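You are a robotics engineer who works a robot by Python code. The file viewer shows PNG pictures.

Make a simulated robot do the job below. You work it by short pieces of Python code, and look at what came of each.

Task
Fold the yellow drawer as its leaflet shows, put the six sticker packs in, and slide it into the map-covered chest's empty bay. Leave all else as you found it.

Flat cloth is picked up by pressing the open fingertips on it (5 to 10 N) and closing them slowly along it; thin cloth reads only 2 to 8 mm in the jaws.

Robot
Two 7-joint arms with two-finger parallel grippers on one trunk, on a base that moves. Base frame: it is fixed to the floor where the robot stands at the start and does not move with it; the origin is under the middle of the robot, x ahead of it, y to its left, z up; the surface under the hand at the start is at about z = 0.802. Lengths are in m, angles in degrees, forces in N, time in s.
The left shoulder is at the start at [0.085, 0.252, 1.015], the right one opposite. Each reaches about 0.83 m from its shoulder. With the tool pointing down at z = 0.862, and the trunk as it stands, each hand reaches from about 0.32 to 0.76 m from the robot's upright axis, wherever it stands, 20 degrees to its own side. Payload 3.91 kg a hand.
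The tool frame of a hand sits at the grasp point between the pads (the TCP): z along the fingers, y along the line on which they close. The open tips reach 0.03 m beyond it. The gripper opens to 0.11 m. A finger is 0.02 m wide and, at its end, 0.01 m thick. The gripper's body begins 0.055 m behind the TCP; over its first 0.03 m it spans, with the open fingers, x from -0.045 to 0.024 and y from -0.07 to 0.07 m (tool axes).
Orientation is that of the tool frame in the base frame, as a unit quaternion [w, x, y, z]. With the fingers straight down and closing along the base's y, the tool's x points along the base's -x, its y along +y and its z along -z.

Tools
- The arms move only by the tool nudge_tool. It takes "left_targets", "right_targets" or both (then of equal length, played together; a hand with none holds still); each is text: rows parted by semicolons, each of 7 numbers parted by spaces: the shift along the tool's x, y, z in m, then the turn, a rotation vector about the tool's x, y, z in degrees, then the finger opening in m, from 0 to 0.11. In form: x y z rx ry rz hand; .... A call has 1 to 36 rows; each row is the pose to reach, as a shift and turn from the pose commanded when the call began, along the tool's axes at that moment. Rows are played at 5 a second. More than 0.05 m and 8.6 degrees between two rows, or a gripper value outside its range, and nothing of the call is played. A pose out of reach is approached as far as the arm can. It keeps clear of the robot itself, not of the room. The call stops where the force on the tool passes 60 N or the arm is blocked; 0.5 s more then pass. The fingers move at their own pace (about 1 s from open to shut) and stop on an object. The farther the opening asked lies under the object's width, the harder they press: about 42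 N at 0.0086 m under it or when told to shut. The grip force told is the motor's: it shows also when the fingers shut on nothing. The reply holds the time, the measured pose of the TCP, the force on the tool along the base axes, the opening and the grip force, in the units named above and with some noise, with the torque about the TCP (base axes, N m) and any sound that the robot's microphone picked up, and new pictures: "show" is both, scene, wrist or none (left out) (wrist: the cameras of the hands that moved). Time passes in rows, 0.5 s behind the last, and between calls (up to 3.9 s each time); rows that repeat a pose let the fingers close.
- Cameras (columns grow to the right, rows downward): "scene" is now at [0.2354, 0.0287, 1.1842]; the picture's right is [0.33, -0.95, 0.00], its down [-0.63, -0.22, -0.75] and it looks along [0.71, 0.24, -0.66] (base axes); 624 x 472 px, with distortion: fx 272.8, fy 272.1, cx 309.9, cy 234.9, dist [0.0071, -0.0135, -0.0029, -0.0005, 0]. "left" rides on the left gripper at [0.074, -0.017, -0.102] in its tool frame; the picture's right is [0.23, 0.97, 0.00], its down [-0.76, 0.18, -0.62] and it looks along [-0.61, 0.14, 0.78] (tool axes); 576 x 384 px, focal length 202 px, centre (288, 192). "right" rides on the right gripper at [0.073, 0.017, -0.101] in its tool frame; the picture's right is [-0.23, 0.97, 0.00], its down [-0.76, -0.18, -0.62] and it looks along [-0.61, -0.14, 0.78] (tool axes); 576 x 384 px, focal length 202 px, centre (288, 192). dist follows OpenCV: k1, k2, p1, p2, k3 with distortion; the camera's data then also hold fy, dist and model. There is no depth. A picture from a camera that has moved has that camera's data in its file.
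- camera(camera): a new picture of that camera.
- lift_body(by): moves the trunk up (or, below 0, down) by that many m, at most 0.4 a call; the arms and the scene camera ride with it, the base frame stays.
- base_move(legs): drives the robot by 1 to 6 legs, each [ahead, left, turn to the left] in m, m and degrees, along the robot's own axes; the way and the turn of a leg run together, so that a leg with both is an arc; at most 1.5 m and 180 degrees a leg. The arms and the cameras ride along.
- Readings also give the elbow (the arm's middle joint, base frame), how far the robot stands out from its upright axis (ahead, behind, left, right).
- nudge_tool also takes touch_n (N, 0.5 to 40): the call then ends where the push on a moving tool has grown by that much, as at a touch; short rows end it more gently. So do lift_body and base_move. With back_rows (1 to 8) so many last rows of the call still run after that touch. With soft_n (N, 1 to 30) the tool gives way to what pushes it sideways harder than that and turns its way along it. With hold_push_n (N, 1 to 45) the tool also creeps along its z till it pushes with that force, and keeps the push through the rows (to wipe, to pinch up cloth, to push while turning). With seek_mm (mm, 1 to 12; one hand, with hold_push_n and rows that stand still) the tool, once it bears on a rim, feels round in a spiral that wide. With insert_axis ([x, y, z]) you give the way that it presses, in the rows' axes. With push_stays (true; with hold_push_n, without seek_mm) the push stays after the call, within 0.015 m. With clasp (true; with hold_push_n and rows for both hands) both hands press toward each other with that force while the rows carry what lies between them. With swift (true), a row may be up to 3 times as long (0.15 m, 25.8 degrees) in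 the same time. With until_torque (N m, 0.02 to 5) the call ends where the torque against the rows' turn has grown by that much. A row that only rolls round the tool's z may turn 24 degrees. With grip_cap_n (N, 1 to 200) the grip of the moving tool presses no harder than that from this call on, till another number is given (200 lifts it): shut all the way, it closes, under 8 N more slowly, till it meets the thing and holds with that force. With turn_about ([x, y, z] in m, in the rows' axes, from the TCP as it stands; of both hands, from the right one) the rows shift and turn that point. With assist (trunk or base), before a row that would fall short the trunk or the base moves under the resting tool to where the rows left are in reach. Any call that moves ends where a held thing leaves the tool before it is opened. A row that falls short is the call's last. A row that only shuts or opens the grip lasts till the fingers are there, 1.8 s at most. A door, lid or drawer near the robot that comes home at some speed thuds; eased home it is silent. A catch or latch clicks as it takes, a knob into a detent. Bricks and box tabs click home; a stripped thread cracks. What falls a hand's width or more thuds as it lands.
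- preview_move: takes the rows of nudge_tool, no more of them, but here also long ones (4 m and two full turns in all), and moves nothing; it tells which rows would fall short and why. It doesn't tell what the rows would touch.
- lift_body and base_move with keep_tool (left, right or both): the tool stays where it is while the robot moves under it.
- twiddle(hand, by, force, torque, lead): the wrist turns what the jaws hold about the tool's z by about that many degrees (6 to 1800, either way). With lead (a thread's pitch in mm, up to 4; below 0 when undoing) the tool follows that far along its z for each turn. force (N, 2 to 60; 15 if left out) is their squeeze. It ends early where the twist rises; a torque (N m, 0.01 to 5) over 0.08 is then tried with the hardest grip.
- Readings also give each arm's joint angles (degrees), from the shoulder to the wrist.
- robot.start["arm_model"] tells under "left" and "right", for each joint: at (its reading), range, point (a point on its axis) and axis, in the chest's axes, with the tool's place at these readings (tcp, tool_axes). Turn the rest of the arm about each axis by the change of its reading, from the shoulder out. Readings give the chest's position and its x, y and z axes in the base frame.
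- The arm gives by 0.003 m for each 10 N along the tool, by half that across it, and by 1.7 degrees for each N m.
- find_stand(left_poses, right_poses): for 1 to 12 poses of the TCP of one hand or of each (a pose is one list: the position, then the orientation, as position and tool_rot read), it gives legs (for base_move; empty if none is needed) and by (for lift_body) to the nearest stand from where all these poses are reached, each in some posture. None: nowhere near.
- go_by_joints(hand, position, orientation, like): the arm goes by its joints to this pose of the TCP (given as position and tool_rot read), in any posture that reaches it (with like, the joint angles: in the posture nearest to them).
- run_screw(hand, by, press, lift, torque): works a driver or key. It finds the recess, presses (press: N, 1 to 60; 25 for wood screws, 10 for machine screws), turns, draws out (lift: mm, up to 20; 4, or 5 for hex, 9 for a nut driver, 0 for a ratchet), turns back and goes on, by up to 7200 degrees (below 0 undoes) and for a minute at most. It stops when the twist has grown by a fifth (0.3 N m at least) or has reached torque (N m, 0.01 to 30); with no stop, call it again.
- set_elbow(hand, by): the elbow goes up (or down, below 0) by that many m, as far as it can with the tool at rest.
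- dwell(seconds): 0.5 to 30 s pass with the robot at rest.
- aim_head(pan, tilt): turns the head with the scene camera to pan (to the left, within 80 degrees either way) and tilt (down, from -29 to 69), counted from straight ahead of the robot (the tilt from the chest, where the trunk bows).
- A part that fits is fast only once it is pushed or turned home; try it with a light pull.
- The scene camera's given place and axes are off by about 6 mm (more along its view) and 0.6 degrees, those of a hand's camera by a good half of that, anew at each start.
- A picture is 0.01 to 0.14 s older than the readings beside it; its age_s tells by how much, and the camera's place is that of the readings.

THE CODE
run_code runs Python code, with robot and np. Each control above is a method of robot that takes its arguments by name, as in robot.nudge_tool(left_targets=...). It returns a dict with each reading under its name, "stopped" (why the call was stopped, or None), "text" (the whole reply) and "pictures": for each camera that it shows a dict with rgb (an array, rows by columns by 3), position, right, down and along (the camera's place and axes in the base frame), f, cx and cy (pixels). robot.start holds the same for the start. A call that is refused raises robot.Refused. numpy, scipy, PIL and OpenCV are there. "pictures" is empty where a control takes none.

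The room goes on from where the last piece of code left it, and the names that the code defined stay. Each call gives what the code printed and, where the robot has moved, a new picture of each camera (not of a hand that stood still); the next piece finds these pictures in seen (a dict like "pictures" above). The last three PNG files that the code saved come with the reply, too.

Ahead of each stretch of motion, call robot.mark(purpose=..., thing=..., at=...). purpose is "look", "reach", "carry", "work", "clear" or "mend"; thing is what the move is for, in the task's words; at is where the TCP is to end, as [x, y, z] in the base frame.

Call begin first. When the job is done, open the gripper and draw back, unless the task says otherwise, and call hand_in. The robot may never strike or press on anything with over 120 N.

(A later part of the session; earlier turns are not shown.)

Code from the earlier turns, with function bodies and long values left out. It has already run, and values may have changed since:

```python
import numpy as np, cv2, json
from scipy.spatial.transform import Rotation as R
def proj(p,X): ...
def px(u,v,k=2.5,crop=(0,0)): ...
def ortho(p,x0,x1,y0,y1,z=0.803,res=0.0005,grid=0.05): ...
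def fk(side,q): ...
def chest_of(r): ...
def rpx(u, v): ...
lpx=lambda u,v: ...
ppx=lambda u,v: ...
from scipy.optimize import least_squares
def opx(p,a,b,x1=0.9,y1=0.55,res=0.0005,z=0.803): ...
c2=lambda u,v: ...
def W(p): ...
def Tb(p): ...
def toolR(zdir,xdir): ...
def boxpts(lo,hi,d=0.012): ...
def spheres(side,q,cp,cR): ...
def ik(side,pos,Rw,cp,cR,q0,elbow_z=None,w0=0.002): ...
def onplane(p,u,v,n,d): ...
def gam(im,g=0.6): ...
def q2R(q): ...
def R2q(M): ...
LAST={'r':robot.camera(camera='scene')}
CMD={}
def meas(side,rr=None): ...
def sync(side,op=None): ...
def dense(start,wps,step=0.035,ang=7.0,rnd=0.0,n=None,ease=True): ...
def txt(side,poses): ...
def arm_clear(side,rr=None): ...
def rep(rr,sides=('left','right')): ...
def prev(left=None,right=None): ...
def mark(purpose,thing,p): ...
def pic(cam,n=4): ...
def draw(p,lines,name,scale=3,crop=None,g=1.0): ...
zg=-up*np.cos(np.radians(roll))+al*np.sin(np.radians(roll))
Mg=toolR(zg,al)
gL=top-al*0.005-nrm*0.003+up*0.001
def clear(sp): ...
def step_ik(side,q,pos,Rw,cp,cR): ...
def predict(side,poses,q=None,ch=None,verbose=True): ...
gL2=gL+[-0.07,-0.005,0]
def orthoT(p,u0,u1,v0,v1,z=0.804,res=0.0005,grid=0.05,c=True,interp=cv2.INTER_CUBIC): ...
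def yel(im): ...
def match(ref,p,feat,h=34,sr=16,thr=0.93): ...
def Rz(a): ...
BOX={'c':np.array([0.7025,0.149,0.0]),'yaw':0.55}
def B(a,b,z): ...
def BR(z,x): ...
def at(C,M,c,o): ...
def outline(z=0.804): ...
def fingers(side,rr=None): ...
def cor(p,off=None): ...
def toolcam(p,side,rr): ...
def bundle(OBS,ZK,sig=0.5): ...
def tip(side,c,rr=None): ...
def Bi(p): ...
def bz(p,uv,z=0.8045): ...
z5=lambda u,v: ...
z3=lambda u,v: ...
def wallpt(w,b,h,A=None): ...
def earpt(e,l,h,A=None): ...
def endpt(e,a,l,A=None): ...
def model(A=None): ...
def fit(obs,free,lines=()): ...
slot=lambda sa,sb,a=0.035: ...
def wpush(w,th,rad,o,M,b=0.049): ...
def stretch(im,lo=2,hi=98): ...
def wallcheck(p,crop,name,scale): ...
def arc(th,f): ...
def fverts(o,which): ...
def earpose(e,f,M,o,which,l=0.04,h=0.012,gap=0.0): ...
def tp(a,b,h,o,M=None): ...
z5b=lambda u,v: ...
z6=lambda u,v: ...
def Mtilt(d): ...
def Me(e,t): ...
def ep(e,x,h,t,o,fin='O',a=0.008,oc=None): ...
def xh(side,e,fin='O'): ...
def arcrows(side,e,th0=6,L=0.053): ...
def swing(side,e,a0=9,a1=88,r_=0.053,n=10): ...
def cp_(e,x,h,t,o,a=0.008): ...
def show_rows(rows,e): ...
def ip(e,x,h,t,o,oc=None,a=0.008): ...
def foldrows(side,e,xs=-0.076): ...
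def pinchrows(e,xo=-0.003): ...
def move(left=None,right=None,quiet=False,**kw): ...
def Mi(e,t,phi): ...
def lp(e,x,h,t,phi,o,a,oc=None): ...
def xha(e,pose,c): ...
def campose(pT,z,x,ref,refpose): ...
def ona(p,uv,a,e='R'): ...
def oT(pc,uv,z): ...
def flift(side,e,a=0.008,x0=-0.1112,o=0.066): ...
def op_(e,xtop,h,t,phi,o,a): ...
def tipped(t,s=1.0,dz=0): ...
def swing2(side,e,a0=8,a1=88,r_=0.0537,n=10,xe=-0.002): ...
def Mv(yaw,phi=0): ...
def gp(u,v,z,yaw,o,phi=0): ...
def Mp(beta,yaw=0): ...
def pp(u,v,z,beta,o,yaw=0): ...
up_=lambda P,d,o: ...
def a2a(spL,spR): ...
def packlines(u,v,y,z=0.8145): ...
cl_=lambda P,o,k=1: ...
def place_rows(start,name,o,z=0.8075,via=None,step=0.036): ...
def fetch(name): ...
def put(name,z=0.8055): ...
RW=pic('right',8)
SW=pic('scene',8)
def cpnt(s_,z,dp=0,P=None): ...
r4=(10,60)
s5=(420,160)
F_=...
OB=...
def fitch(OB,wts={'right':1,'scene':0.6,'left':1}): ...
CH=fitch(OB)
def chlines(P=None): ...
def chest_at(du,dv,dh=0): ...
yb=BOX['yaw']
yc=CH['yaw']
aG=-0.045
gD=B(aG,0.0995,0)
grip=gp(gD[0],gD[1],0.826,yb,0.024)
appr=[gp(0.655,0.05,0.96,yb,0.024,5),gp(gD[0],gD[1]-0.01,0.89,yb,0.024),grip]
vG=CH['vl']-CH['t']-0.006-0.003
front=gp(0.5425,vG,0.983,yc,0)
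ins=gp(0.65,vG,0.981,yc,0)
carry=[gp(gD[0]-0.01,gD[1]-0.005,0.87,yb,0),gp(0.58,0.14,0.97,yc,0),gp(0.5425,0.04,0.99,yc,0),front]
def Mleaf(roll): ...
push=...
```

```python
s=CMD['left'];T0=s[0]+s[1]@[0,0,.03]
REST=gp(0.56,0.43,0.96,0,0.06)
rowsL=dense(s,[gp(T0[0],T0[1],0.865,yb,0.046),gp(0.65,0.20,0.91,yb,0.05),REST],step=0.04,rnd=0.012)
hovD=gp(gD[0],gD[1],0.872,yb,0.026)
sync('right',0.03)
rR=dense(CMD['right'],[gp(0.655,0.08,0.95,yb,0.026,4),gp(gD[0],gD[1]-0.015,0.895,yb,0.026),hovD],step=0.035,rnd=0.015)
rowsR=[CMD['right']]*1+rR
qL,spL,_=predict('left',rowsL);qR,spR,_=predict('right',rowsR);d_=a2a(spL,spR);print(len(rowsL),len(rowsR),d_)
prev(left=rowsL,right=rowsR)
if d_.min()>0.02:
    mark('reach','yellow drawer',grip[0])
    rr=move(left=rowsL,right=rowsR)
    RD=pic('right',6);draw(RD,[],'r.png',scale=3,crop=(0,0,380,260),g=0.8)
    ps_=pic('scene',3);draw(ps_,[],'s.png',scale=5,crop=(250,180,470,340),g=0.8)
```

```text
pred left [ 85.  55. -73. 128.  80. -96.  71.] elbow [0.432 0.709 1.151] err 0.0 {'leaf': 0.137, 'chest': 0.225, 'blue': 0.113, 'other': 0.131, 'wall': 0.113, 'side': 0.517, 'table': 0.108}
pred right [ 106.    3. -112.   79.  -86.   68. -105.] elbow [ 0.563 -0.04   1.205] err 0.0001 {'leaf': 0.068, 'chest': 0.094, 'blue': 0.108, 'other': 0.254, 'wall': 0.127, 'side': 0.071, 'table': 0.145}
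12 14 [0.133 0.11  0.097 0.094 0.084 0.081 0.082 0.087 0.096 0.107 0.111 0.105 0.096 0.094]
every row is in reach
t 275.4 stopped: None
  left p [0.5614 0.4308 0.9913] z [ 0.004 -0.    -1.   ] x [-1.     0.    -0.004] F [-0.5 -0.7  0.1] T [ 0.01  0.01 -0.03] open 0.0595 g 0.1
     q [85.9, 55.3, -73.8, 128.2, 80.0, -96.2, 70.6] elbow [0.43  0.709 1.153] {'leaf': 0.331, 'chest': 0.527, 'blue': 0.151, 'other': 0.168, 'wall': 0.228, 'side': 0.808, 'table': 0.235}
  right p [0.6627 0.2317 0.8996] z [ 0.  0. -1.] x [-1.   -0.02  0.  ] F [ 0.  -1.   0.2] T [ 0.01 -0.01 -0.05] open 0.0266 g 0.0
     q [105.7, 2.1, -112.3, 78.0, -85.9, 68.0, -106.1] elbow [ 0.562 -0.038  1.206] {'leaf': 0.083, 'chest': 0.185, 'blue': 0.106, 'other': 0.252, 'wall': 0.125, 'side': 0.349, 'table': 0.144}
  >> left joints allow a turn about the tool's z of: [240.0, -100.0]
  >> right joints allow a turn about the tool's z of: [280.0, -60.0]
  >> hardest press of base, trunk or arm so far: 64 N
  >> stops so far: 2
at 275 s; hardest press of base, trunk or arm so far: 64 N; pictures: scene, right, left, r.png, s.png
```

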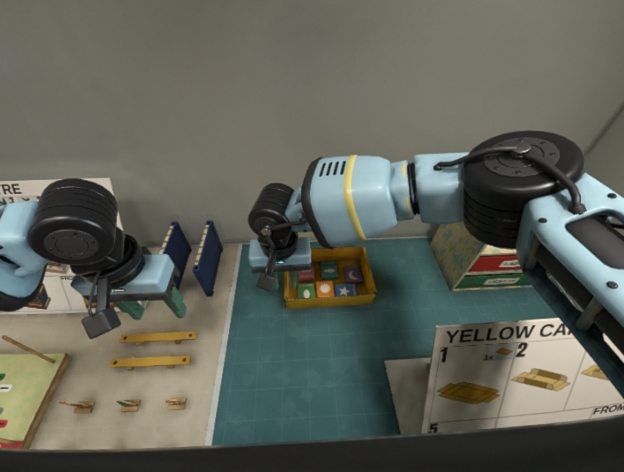

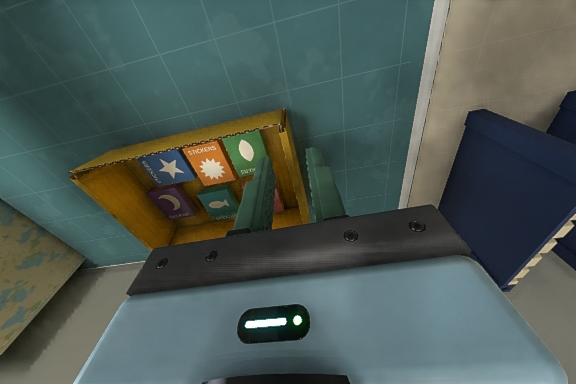

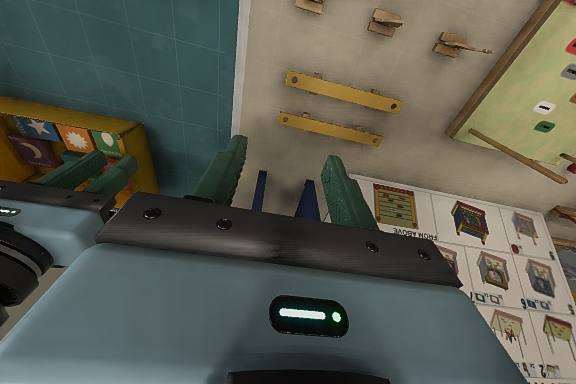

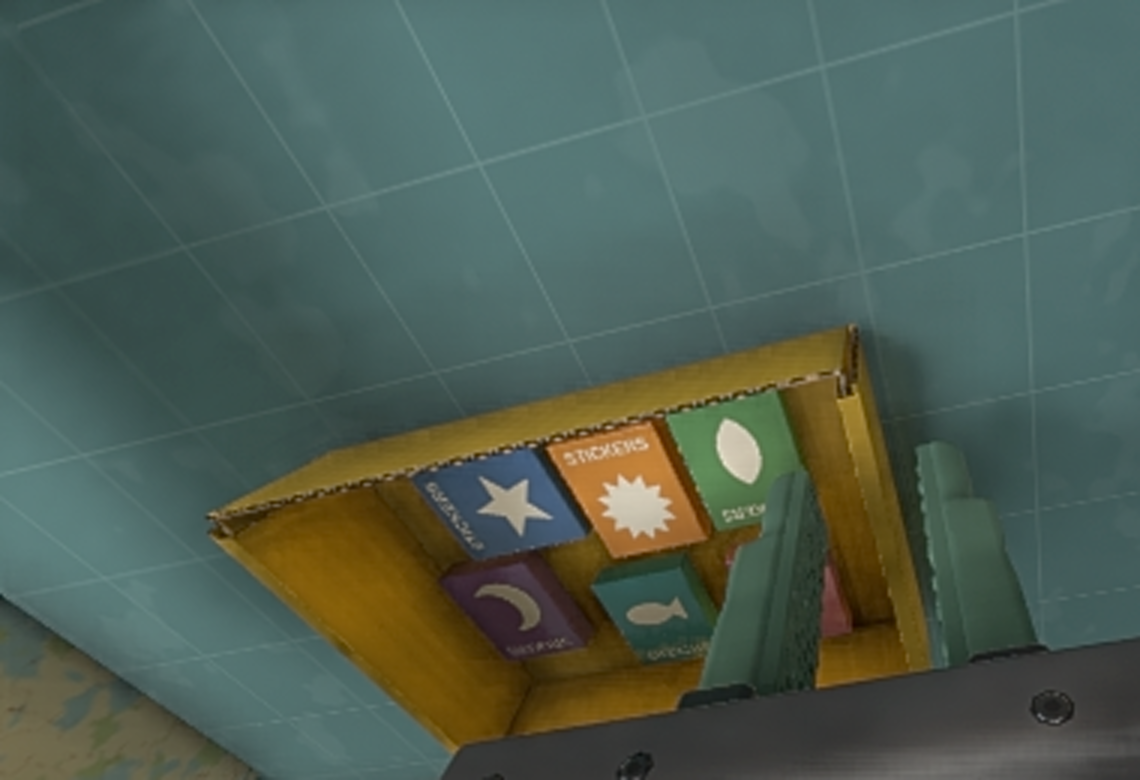

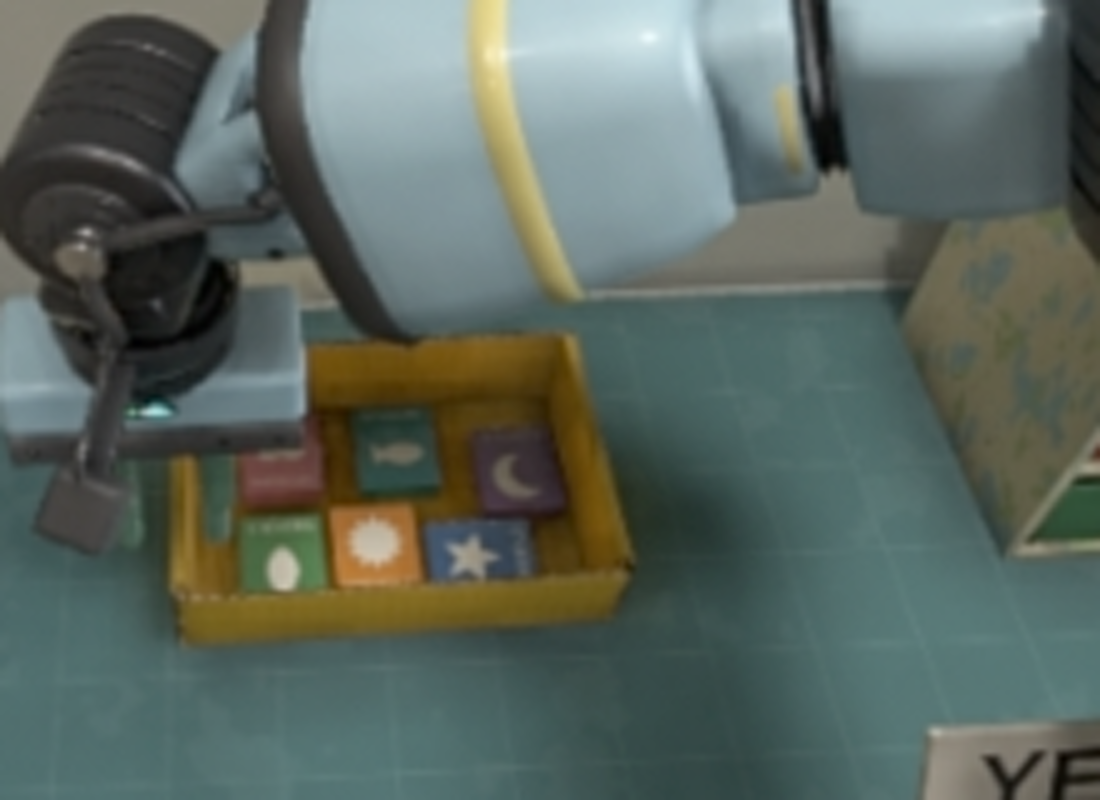

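```python
pc=cor(RD);D={}
for nm,uv,z in[('in0',(838,398),.8568),('out0',(857,393),.8568),('in1',(908,670),.8568),('out1',(928,668),.8568),('NLtop',(851,371),.8553),('NRtop',(207,517),.8553),('nl',(857,326),.803),('nr',(332,451),.803),('R0',(209,535),.8562),('R1',(455,752),.8562)]:
    D[nm]=oT(pc,px(*uv,3),z);print(nm,D[nm],Bi(D[nm]).round(4))
bw=(Bi(D['in0'])[1]+Bi(D['out0'])[1])/2;print(bw)
```

```text
in0 [0.6422 0.2283 0.8568] [-0.065   0.0981  0.8568]
out0 [0.6419 0.2335 0.8568] [-0.0652  0.1033  0.8568]
in1 [0.7492 0.229  0.8568] [0.042  0.0968 0.8568]
out1 [0.7497 0.2364 0.8568] [0.0427 0.1041 0.8568]
NLtop [0.6365 0.2331 0.8553] [-0.0706  0.103   0.8553]
NRtop [0.639  0.0324 0.8553] [-0.0719 -0.0978  0.8553]
nl [0.641  0.2332 0.803 ] [-0.0661  0.103   0.803 ]
nr [0.6437 0.0307 0.803 ] [-0.0672 -0.0996  0.803 ]
R0 [0.6444 0.0284 0.8562] [-0.0666 -0.1018  0.8562]
R1 [0.7602 0.0324 0.8562] [ 0.0493 -0.1001  0.8562]
0.10068424986130198
at 275 s; hardest press of base, trunk or arm so far: 64 N; pictures: none, as the robot has not moved
```

```python
sync('right',0.026)
gD=B(-0.044,0.1003,0);grip=gp(gD[0],gD[1],0.823,yb,0.026)
rows=dense(CMD['right'],[(grip[0],grip[1],0.022)],step=0.014);rows+=cl_(grip,0.0,2)
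rr=move(right=rows)
if 0.004<rr['right_opening']<0.008:
    G0=meas('right');sync('right',0.0)
    mark('carry','yellow drawer',gp(0.65,vG,0.978,yc,0)[0])
    rr=move(right=dense(CMD['right'],[(G0[0]+[0,0,0.05],G0[1],0.0)],step=0.014))
    RH=pic('right',6);draw(RH,[],'r.png',scale=3,crop=(0,0,380,260),g=0.8)
    ps_=pic('scene',6);draw(ps_,[],'s.png',scale=5,crop=(250,180,470,340),g=0.8)
```

```text
t 277.6 stopped: None
  right p [0.6634 0.2296 0.8531] z [-0.    -0.002 -1.   ] x [-1.   -0.02  0.  ] F [-0.1 -0.4  0.1] T [-0.03 -0.04 -0.02] open 0.0057 g 42.3
     q [100.8, 0.7, -114.5, 74.0, -88.7, 64.9, -107.1] elbow [ 0.557 -0.03   1.176] {'leaf': 0.061, 'chest': 0.17, 'blue': 0.093, 'other': 0.248, 'wall': 0.125, 'side': 0.351, 'table': 0.098}
  >> left_mean force: [-0.15, 0.35, 0.01]
  >> right_mean force: [0.02, 0.32, 0.25]
  >> right joints allow a turn about the tool's z of: [280.0, -60.0]
  >> hardest press of base, trunk or arm so far: 64 N
  >> stops so far: 2
t 279.1 stopped: None
  right p [0.6631 0.2298 0.903 ] z [-0.004 -0.002 -1.   ] x [-1.    -0.022  0.004] F [ 0.3 -0.1 -1.3] T [0.12 0.07 0.02] open 0.0057 g 42.0
     q [105.8, 2.7, -111.5, 78.5, -86.0, 68.9, -106.1] elbow [ 0.56  -0.042  1.203] {'leaf': 0.084, 'chest': 0.184, 'blue': 0.11, 'other': 0.255, 'wall': 0.124, 'side': 0.349, 'table': 0.149}
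  >> right joints allow a turn about the tool's z of: [280.0, -60.0]
  >> hardest press of base, trunk or arm so far: 64 N
  >> stops so far: 2
at 279 s; hardest press of base, trunk or arm so far: 64 N; pictures: scene, right, r.png, s.png
```

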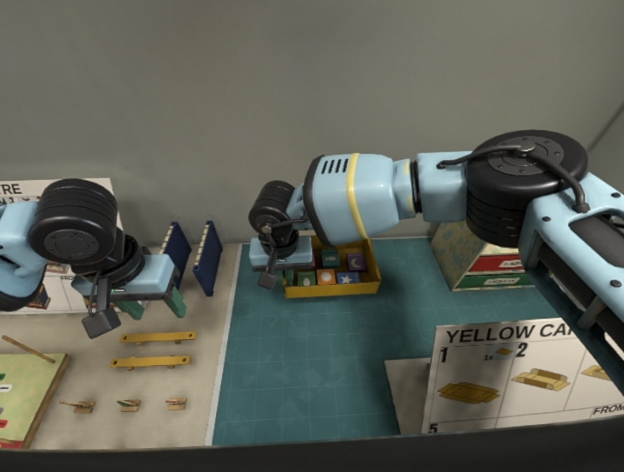

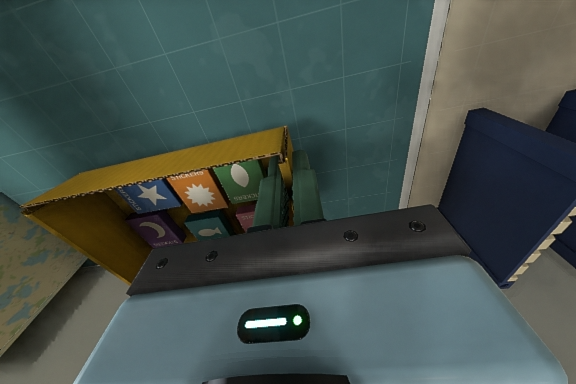

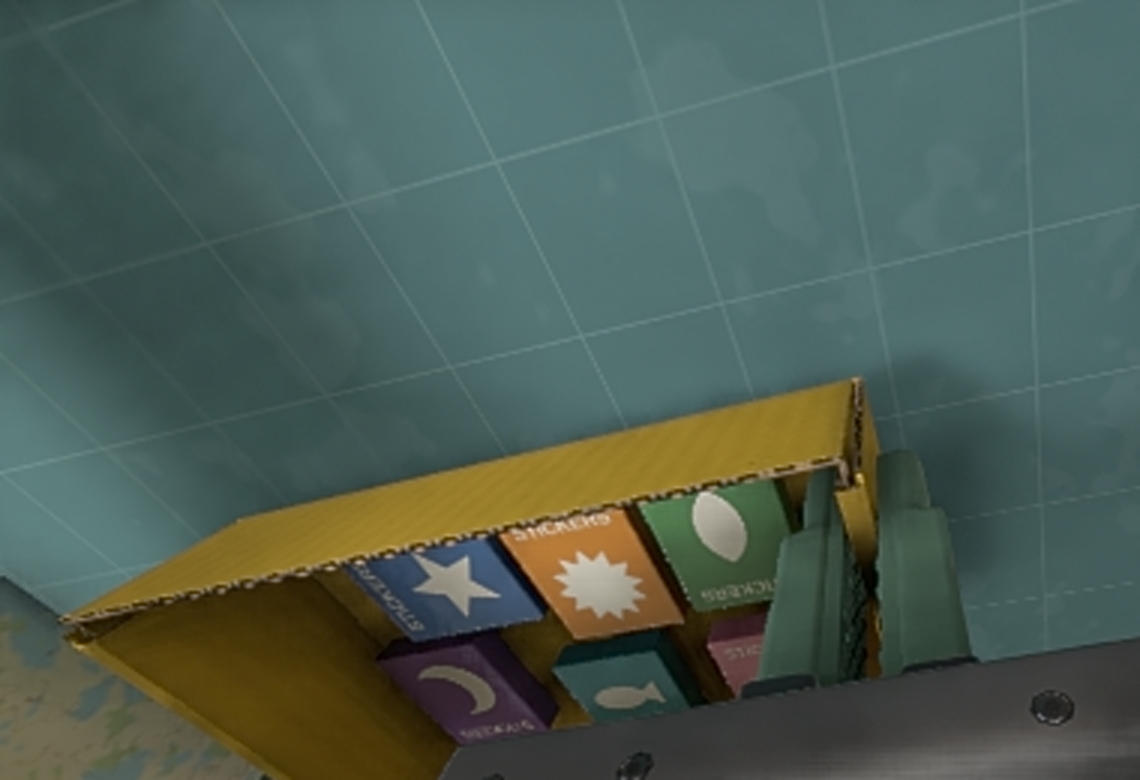

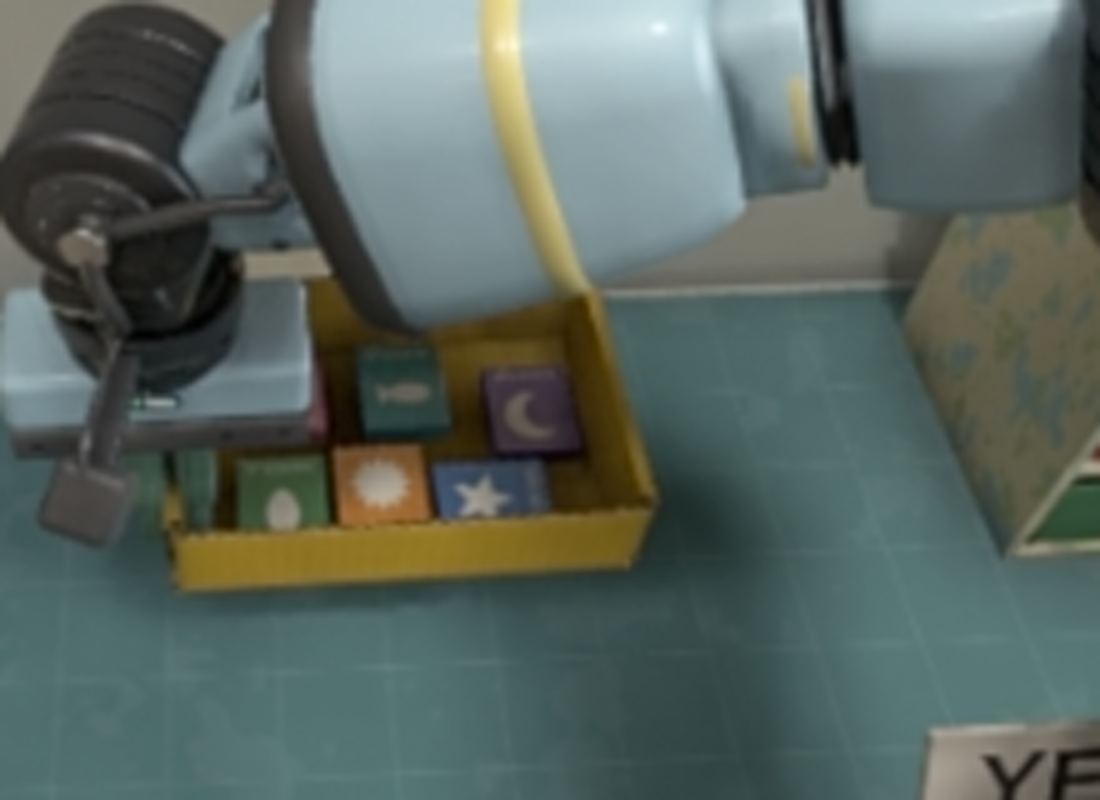

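```python
LOC={k:G0[1].T@(D[k]-G0[0]) for k in('NLtop','NRtop','nl','nr','R0','R1')}
for k,(a,b,z) in {'fl':(0.0675,0.103,.803),'fr':(0.0675,-0.1005,.803),'FLtop':(0.0705,0.1036,.8565),'FRtop':(0.0705,-0.101,.8565)}.items(): LOC[k]=G0[1].T@(B(a,b,z)-G0[0])
def fitdr(obs,x0=np.zeros(6)):
    p,M=meas('right');cs_={id(o[0]):cor(o[0]) for o in obs}
    def pt(k,x): return p+M@(R.from_rotvec(np.radians(x[:3])).as_matrix()@(LOC[k]-[0,0,.02])+[0,0,.02]+x[3:]/1000)
    def f(x): return np.concatenate([(proj(cs_[id(P)],W(pt(k,x)))[0]-uv)*(1 if P['cam']!='scene' else 0.5) for P,uv,k in obs]+[x[3:]*0.5])
    so=least_squares(f,x0);print('rot',so.x[:3].round(2),'shift',so.x[3:].round(1),'res',so.fun.round(1))
    return so.x
obs=[(RH,px(*uv,3),k) for k,uv in[('NLtop',(851,460)),('NRtop',(60,620)),('nl',(861,379)),('nr',(241,518)),('R0',(68,640))]]
XD=fitdr(obs)
XD2=fitdr(obs+[(ps_,px(*uv,5,(250,180)),k) for k,uv in[('nl',(180,592)),('nr',(634,567)),('NRtop',(657,505)),('NLtop',(172,535))]])
def dpts(pose,x):
    return {k:pose[0]+pose[1]@(R.from_rotvec(np.radians(x[:3])).as_matrix()@(v-[0,0,.02])+[0,0,.02]+x[3:]/1000) for k,v in LOC.items()}
for k,v in dpts(meas('right'),XD).items(): print(k,v.round(4))
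```

```text
rot [-0.23  0.76 -0.08] shift [-1.4 -0.5 -1.3] res [ 0.2 -0.2  0.4  0.1 -0.4 -0.1  0.  -0.2 -0.3  0.  -0.7 -0.2 -0.6]
rot [-0.18  0.79 -0.06] shift [-1.5 -0.6 -1. ] res [ 0.1 -0.2  0.4  0.1 -0.6 -0.1 -0.1 -0.2 -0.3 -0.  -0.7 -0.2 -0.5 -0.3 -0.7  0.3 -0.8 -0.1 -0.8 -0.3 -0.5]
NLtop [0.6379 0.2326 0.907 ]
NRtop [0.6411 0.0319 0.9061]
nl [0.6415 0.233  0.8546]
nr [0.6449 0.0304 0.8537]
R0 [0.6465 0.028  0.9069]
R1 [0.7623 0.0323 0.9049]
fl [0.775  0.236  0.8523]
fr [0.7796 0.0325 0.8514]
FLtop [0.7789 0.2364 0.9057]
FRtop [0.7835 0.0319 0.9049]
at 279 s; hardest press of base, trunk or arm so far: 64 N; pictures: none, as the robot has not moved
```

```python
Q=R.from_rotvec(np.radians(XD2[:3])).as_matrix()
MD=Mv(yc+0.15)@Q.T
def dp_(u,v,z): return at([u,v,z],MD,(0,0,0.03),0.0)
d0=dpts(dp_(0.54,-0.18,0.98),XD2)
for k,v in d0.items(): print(k,v.round(4))
mid=dp_(0.655,0.13,0.99)
rows=dense(CMD['right'],[dp_(0.66,0.20,0.95),mid],step=0.028,rnd=0.02)
q_,_,mn=predict('right',rows)
ch=chest_at(-0.11,0.035);print(clear(spheres('right',q_,*ch)),clear(spheres('left',LAST['r']['left_joint angles'],*ch)))
rr=move(right=rows,quiet=True);print(rr['stopped'],rr['right_opening'],arm_clear('right'))
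rr=robot.base_move(legs=[[-0.11,0.035,0]]);LAST['r']=rr;rep(rr);print(rr['robot x, y, heading'],rr['stands out'],rr['chest position'])
sync('right',0.0);sync('left',0.06)
ps_=pic('scene',4);draw(ps_,chlines(),'s.png',scale=3,crop=(260,120,624,380),g=0.8)
```

```text
NLtop [ 0.5145 -0.1768  1.0132]
NRtop [ 0.5149 -0.3776  1.0128]
nl [ 0.519  -0.1766  0.9609]
nr [ 0.5196 -0.3792  0.9605]
R0 [ 0.5202 -0.3816  1.0137]
R1 [ 0.6361 -0.3789  1.0137]
fl [ 0.6526 -0.1755  0.961 ]
fr [ 0.6543 -0.379   0.9605]
FLtop [ 0.6556 -0.175   1.0145]
FRtop [ 0.6573 -0.3796  1.014 ]
pred right [ 119.   22. -108.   99.  -81.   76. -106.] elbow [ 0.543 -0.149  1.281] err 0.0001 {'leaf': 0.089, 'chest': 0.186, 'blue': 0.118, 'other': 0.26, 'wall': 0.127, 'side': 0.249, 'table': 0.158}
{'leaf': 0.088, 'chest': 0.283, 'blue': 0.258, 'other': 0.381, 'wall': 0.246, 'side': 0.284, 'table': 0.263} {'leaf': 0.353, 'chest': 0.588, 'blue': 0.229, 'other': 0.196, 'wall': 0.338, 'side': 0.843, 'table': 0.235}
None 0.0057 {'leaf': 0.138, 'chest': 0.222, 'blue': 0.259, 'other': 0.37, 'wall': 0.135, 'side': 0.249, 'table': 0.265}
t 282.8 stopped: None
  left p [0.4493 0.4648 0.9923] z [ 0.008  0.002 -1.   ] x [-1.     0.    -0.008] F [-0.3  0.2 -0.2] T [-0.   -0.01  0.04] open 0.0595 g 0.1
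     q [86.3, 55.4, -73.6, 128.4, 80.3, -96.5, 70.8] elbow [0.323 0.745 1.152] {'leaf': 0.354, 'chest': 0.589, 'blue': 0.23, 'other': 0.196, 'wall': 0.341, 'side': 0.844, 'table': 0.234}
  right p [0.5432 0.1663 1.0229] z [ 0.006 -0.    -1.   ] x [-1.    -0.012 -0.006] F [-0.8  0.3 -1. ] T [0.11 0.01 0.02] open 0.0057 g 41.9
     q [120.6, 21.6, -108.2, 98.9, -79.4, 75.4, -106.7] elbow [ 0.432 -0.109  1.283] {'leaf': 0.088, 'chest': 0.284, 'blue': 0.26, 'other': 0.383, 'wall': 0.247, 'side': 0.285, 'table': 0.266}
  >> hardest press of base, trunk or arm so far: 64 N
  >> stops so far: 2
[0.066, 0.2425, 4.4] [0.506, 0.28, 0.58, 0.416] [0.0792, 0.2426, 1.2232]
at 283 s; hardest press of base, trunk or arm so far: 64 N; pictures: scene, right, left, s.png
```

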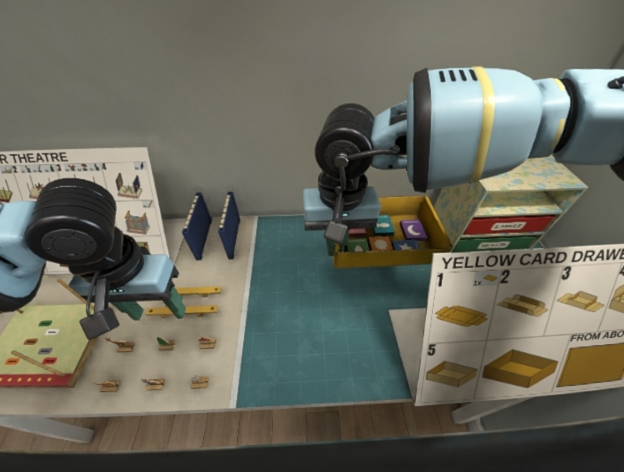

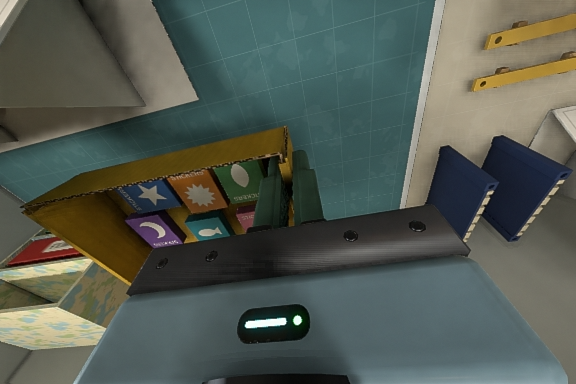

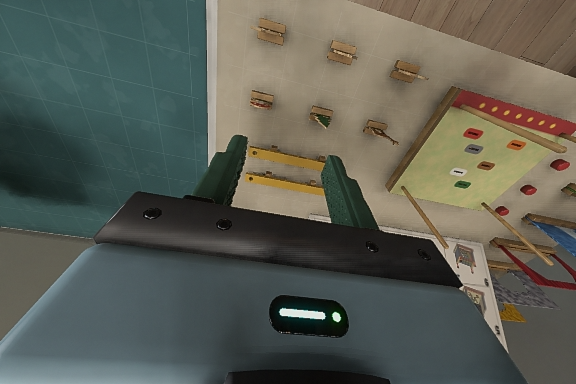

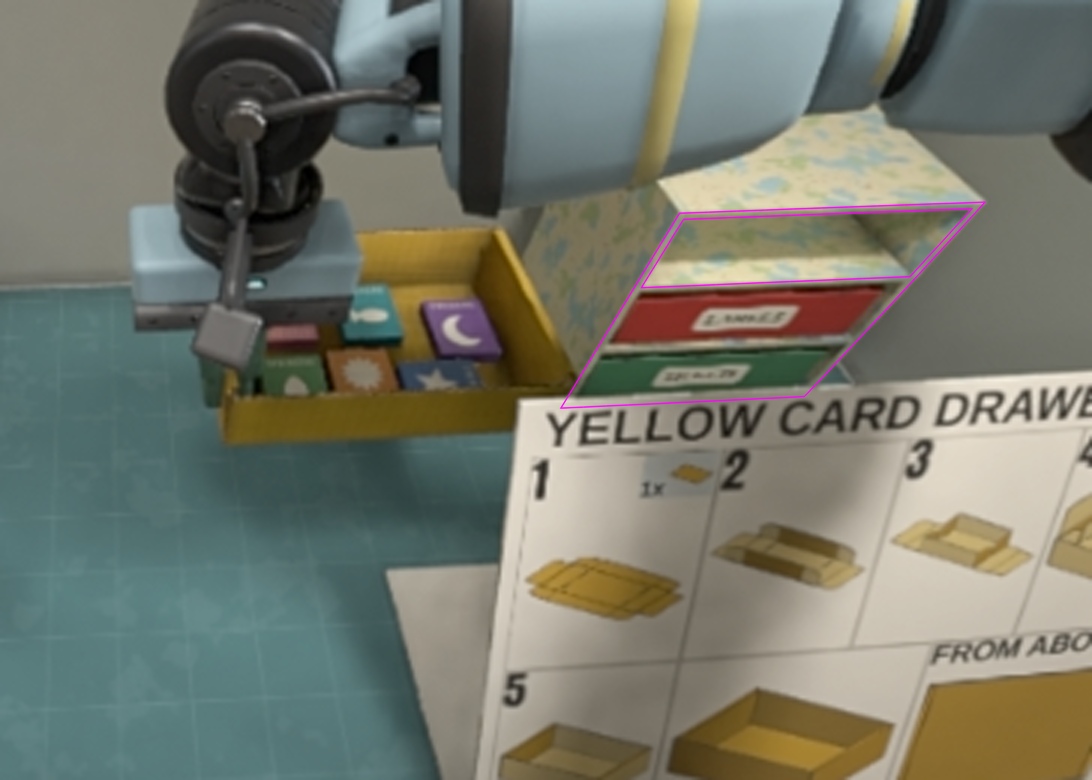

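```python
front=dp_(0.537,-0.1815,0.979)
rows=dense(CMD['right'],[dp_(0.535,0.08,0.992),dp_(0.535,-0.12,0.99),front],step=0.028,rnd=0.02)
q_,sps,mn=predict('right',rows);prev(right=rows)
if mn['side']>0.05 and mn['leaf']>0.015:
    rr=move(right=rows);print(CMD['right'][0]-meas('right')[0],rr['stands out'])
    dd=dpts(meas('right'),XD2)
    DL=[[dd[k] for k in('NLtop','NRtop','FRtop','FLtop','NLtop')],[dd[k] for k in('nl','nr','fr','fl','nl')]]
    RF=pic('right',6);draw(RF,chlines()+DL,'r.png',scale=3,crop=(0,0,380,330),g=0.8)
    SF=pic('scene',8);draw(SF,chlines()+DL,'s.png',scale=6,crop=(440,150,624,290),g=0.8);draw(SF,[],'s2.png',scale=6,crop=(440,150,624,290),g=0.8)
```

```text
pred right [ 125.   68. -117.  102.  -86.   79. -148.] elbow [ 0.261 -0.316  1.252] err 0.0001 {'leaf': 0.03, 'chest': 0.1, 'blue': 0.269, 'other': 0.393, 'wall': 0.248, 'side': 0.082, 'table': 0.252}
every row is in reach
t 286.2 stopped: None
  right p [ 0.5375 -0.1827  1.0091] z [ 0.016 -0.003 -1.   ] x [-1.    -0.002 -0.016] F [-0.4  0.7 -1.3] T [0.12 0.05 0.03] open 0.0057 g 41.8
     q [127.0, 68.5, -117.5, 102.8, -85.7, 79.1, -147.9] elbow [ 0.261 -0.316  1.249] {'leaf': 0.031, 'chest': 0.101, 'blue': 0.547, 'other': 0.696, 'wall': 0.254, 'side': 0.081, 'table': 0.254}
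  >> right joints allow a turn about the tool's z of: [320.0, -20.0]
  >> hardest press of base, trunk or arm so far: 64 N
  >> stops so far: 2
[-0.0009  0.0013 -0.0001] [0.504, 0.28, 0.58, 0.625]
at 286 s; hardest press of base, trunk or arm so far: 64 N; pictures: scene, right, r.png, s.png, s2.png
```

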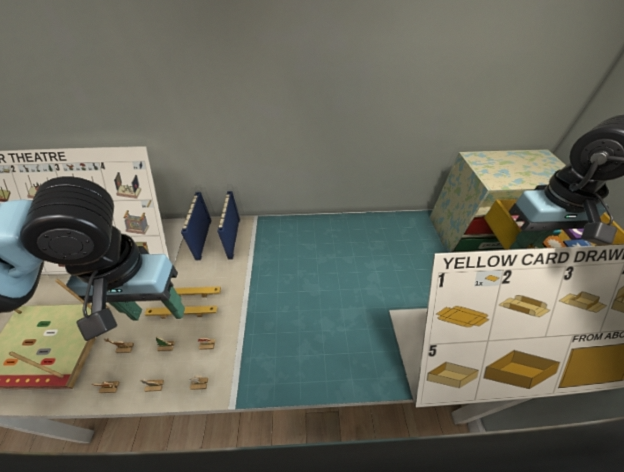

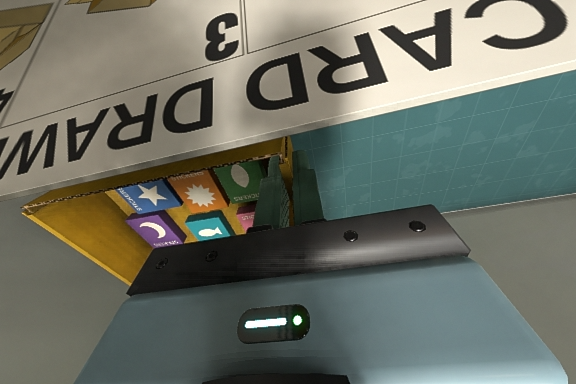

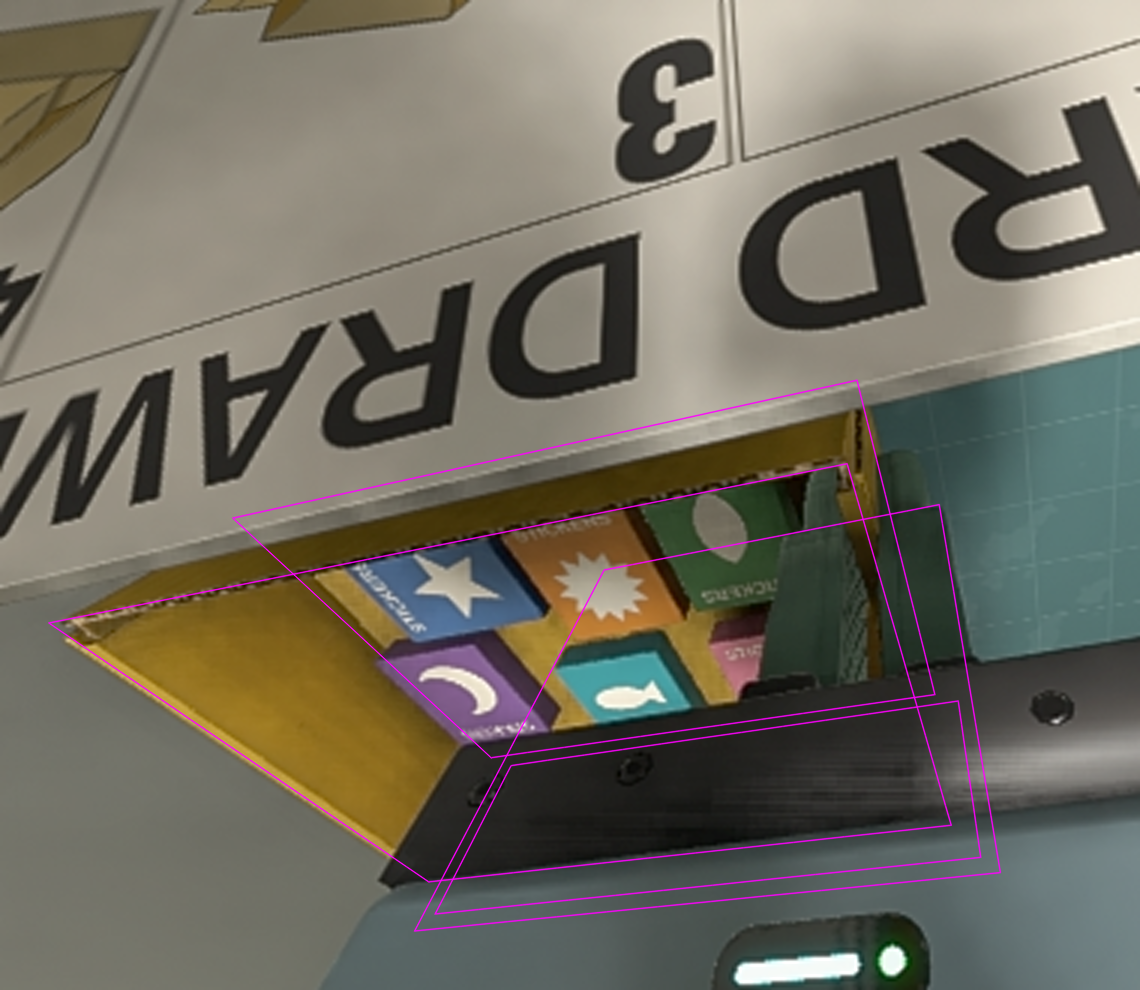

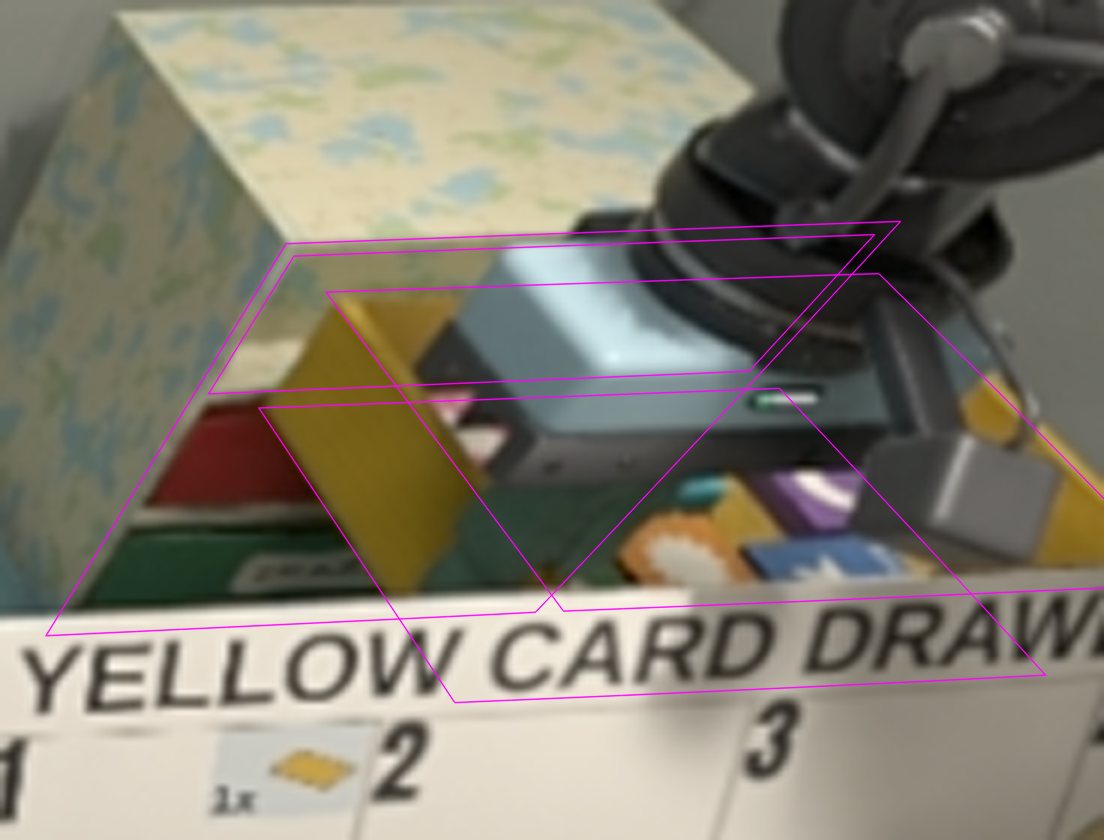

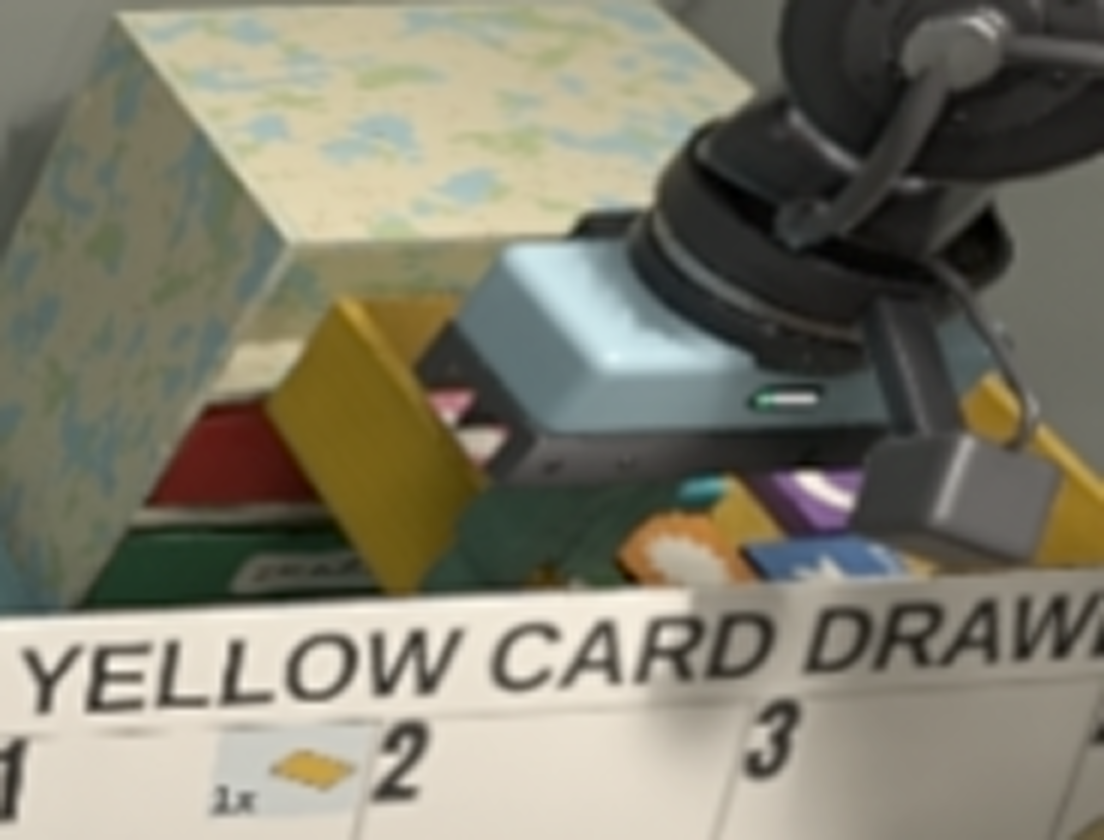

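```python
pc=cor(SF);s6=(440,150)
print({k:v.round(4).tolist() for k,v in dd.items()})
print('bay floor left',oT(pc,px(208,397,6,s6),CH['zf']),F_['fl'](CH),'top left',oT(pc,px(288,243,6,s6),CH['zt']),F_['tl'](CH))
print('drawer far left bottom',oT(pc,px(267,405,6,s6),dd['fl'][2]),'top',oT(pc,px(338,298,6,s6),dd['FLtop'][2]))
print('left wall top along',oT(pc,px(470,485,6,s6),dd['FLtop'][2]),'bottom along',oT(pc,px(392,595,6,s6),dd['fl'][2]))
print('right wall top',oT(pc,px(992,374,6,s6),dd['FLtop'][2]),oT(pc,px(1103,482,6,s6),dd['FLtop'][2]))
```

```text
{'NLtop': [0.5124, -0.1795, 1.0123], 'NRtop': [0.5116, -0.3802, 1.0118], 'nl': [0.517, -0.1793, 0.96], 'nr': [0.5164, -0.3819, 0.9595], 'R0': [0.5168, -0.3842, 1.0127], 'R1': [0.6327, -0.3822, 1.0129], 'fl': [0.6506, -0.179, 0.9603], 'fr': [0.6511, -0.3825, 0.9598], 'FLtop': [0.6535, -0.1785, 1.0138], 'FRtop': [0.6539, -0.3831, 1.0133]}
bay floor left [ 0.6647 -0.1698  0.9526] [ 0.6666 -0.1707  0.9526] top left [ 0.6667 -0.166   1.0252] [ 0.6666 -0.165   1.0252]
drawer far left bottom [ 0.6517 -0.1828  0.9603] top [ 0.65   -0.1812  1.0138]
left wall top along [ 0.5614 -0.1782  1.0138] bottom along [ 0.5606 -0.182   0.9603]
right wall top [ 0.6011 -0.3845  1.0138] [ 0.5515 -0.3837  1.0138]
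at 286 s; hardest press of base, trunk or arm so far: 64 N; pictures: none, as the robot has not moved
```

```python
p,M,o=CMD['right'];fw=Rz(yc)@np.array([1,0,0])
wps=[(p+fw*0.008+[0,0.003,-0.001],M,0.0),(p+fw*0.075+[0,0.003,-0.002],M,0.0),(p+fw*0.111+[0,0.003,-0.0055],M,0.0)]
rows=dense(CMD['right'],wps,step=0.008,ease=False)
mark('work','yellow drawer into the empty bay',rows[-1][0])
rr=move(right=rows,touch_n=6)
dd=dpts(meas('right'),XD2);print({k:v.round(4).tolist() for k,v in dd.items()})
RF=pic('right',4);draw(RF,chlines(),'r.png',scale=3,crop=(0,0,380,330),g=0.8)
SF=pic('scene',6);draw(SF,chlines(),'s.png',scale=6,crop=(440,130,624,270),g=0.8)
```

```text
t 291.1 stopped: None
  right p [ 0.6469 -0.1791  1.0036] z [ 0.014 -0.005 -1.   ] x [-1.    -0.002 -0.014] F [-1.4  0.4  0.2] T [0.07 0.07 0.  ] open 0.0057 g 42.1
     q [117.4, 49.6, -113.4, 72.2, -79.1, 77.3, -160.0] elbow [ 0.351 -0.249  1.252] {'leaf': 0.075, 'chest': 0.026, 'blue': 0.527, 'other': 0.667, 'wall': 0.144, 'side': 0.145, 'table': 0.247}
  >> right joints allow a turn about the tool's z of: [340.0, -10.0]
  >> hardest press of base, trunk or arm so far: 64 N
  >> stops so far: 2
{'NLtop': [0.6219, -0.1758, 1.0068], 'NRtop': [0.621, -0.3766, 1.0067], 'nl': [0.6264, -0.1757, 0.9545], 'nr': [0.6257, -0.3783, 0.9544], 'R0': [0.6263, -0.3806, 1.0076], 'R1': [0.7422, -0.3786, 1.0076], 'fl': [0.76, -0.1755, 0.9546], 'fr': [0.7604, -0.379, 0.9544], 'FLtop': [0.7629, -0.1749, 1.0081], 'FRtop': [0.7634, -0.3795, 1.0079]}
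at 291 s; hardest press of base, trunk or arm so far: 64 N; pictures: scene, right, r.png, s.png
```

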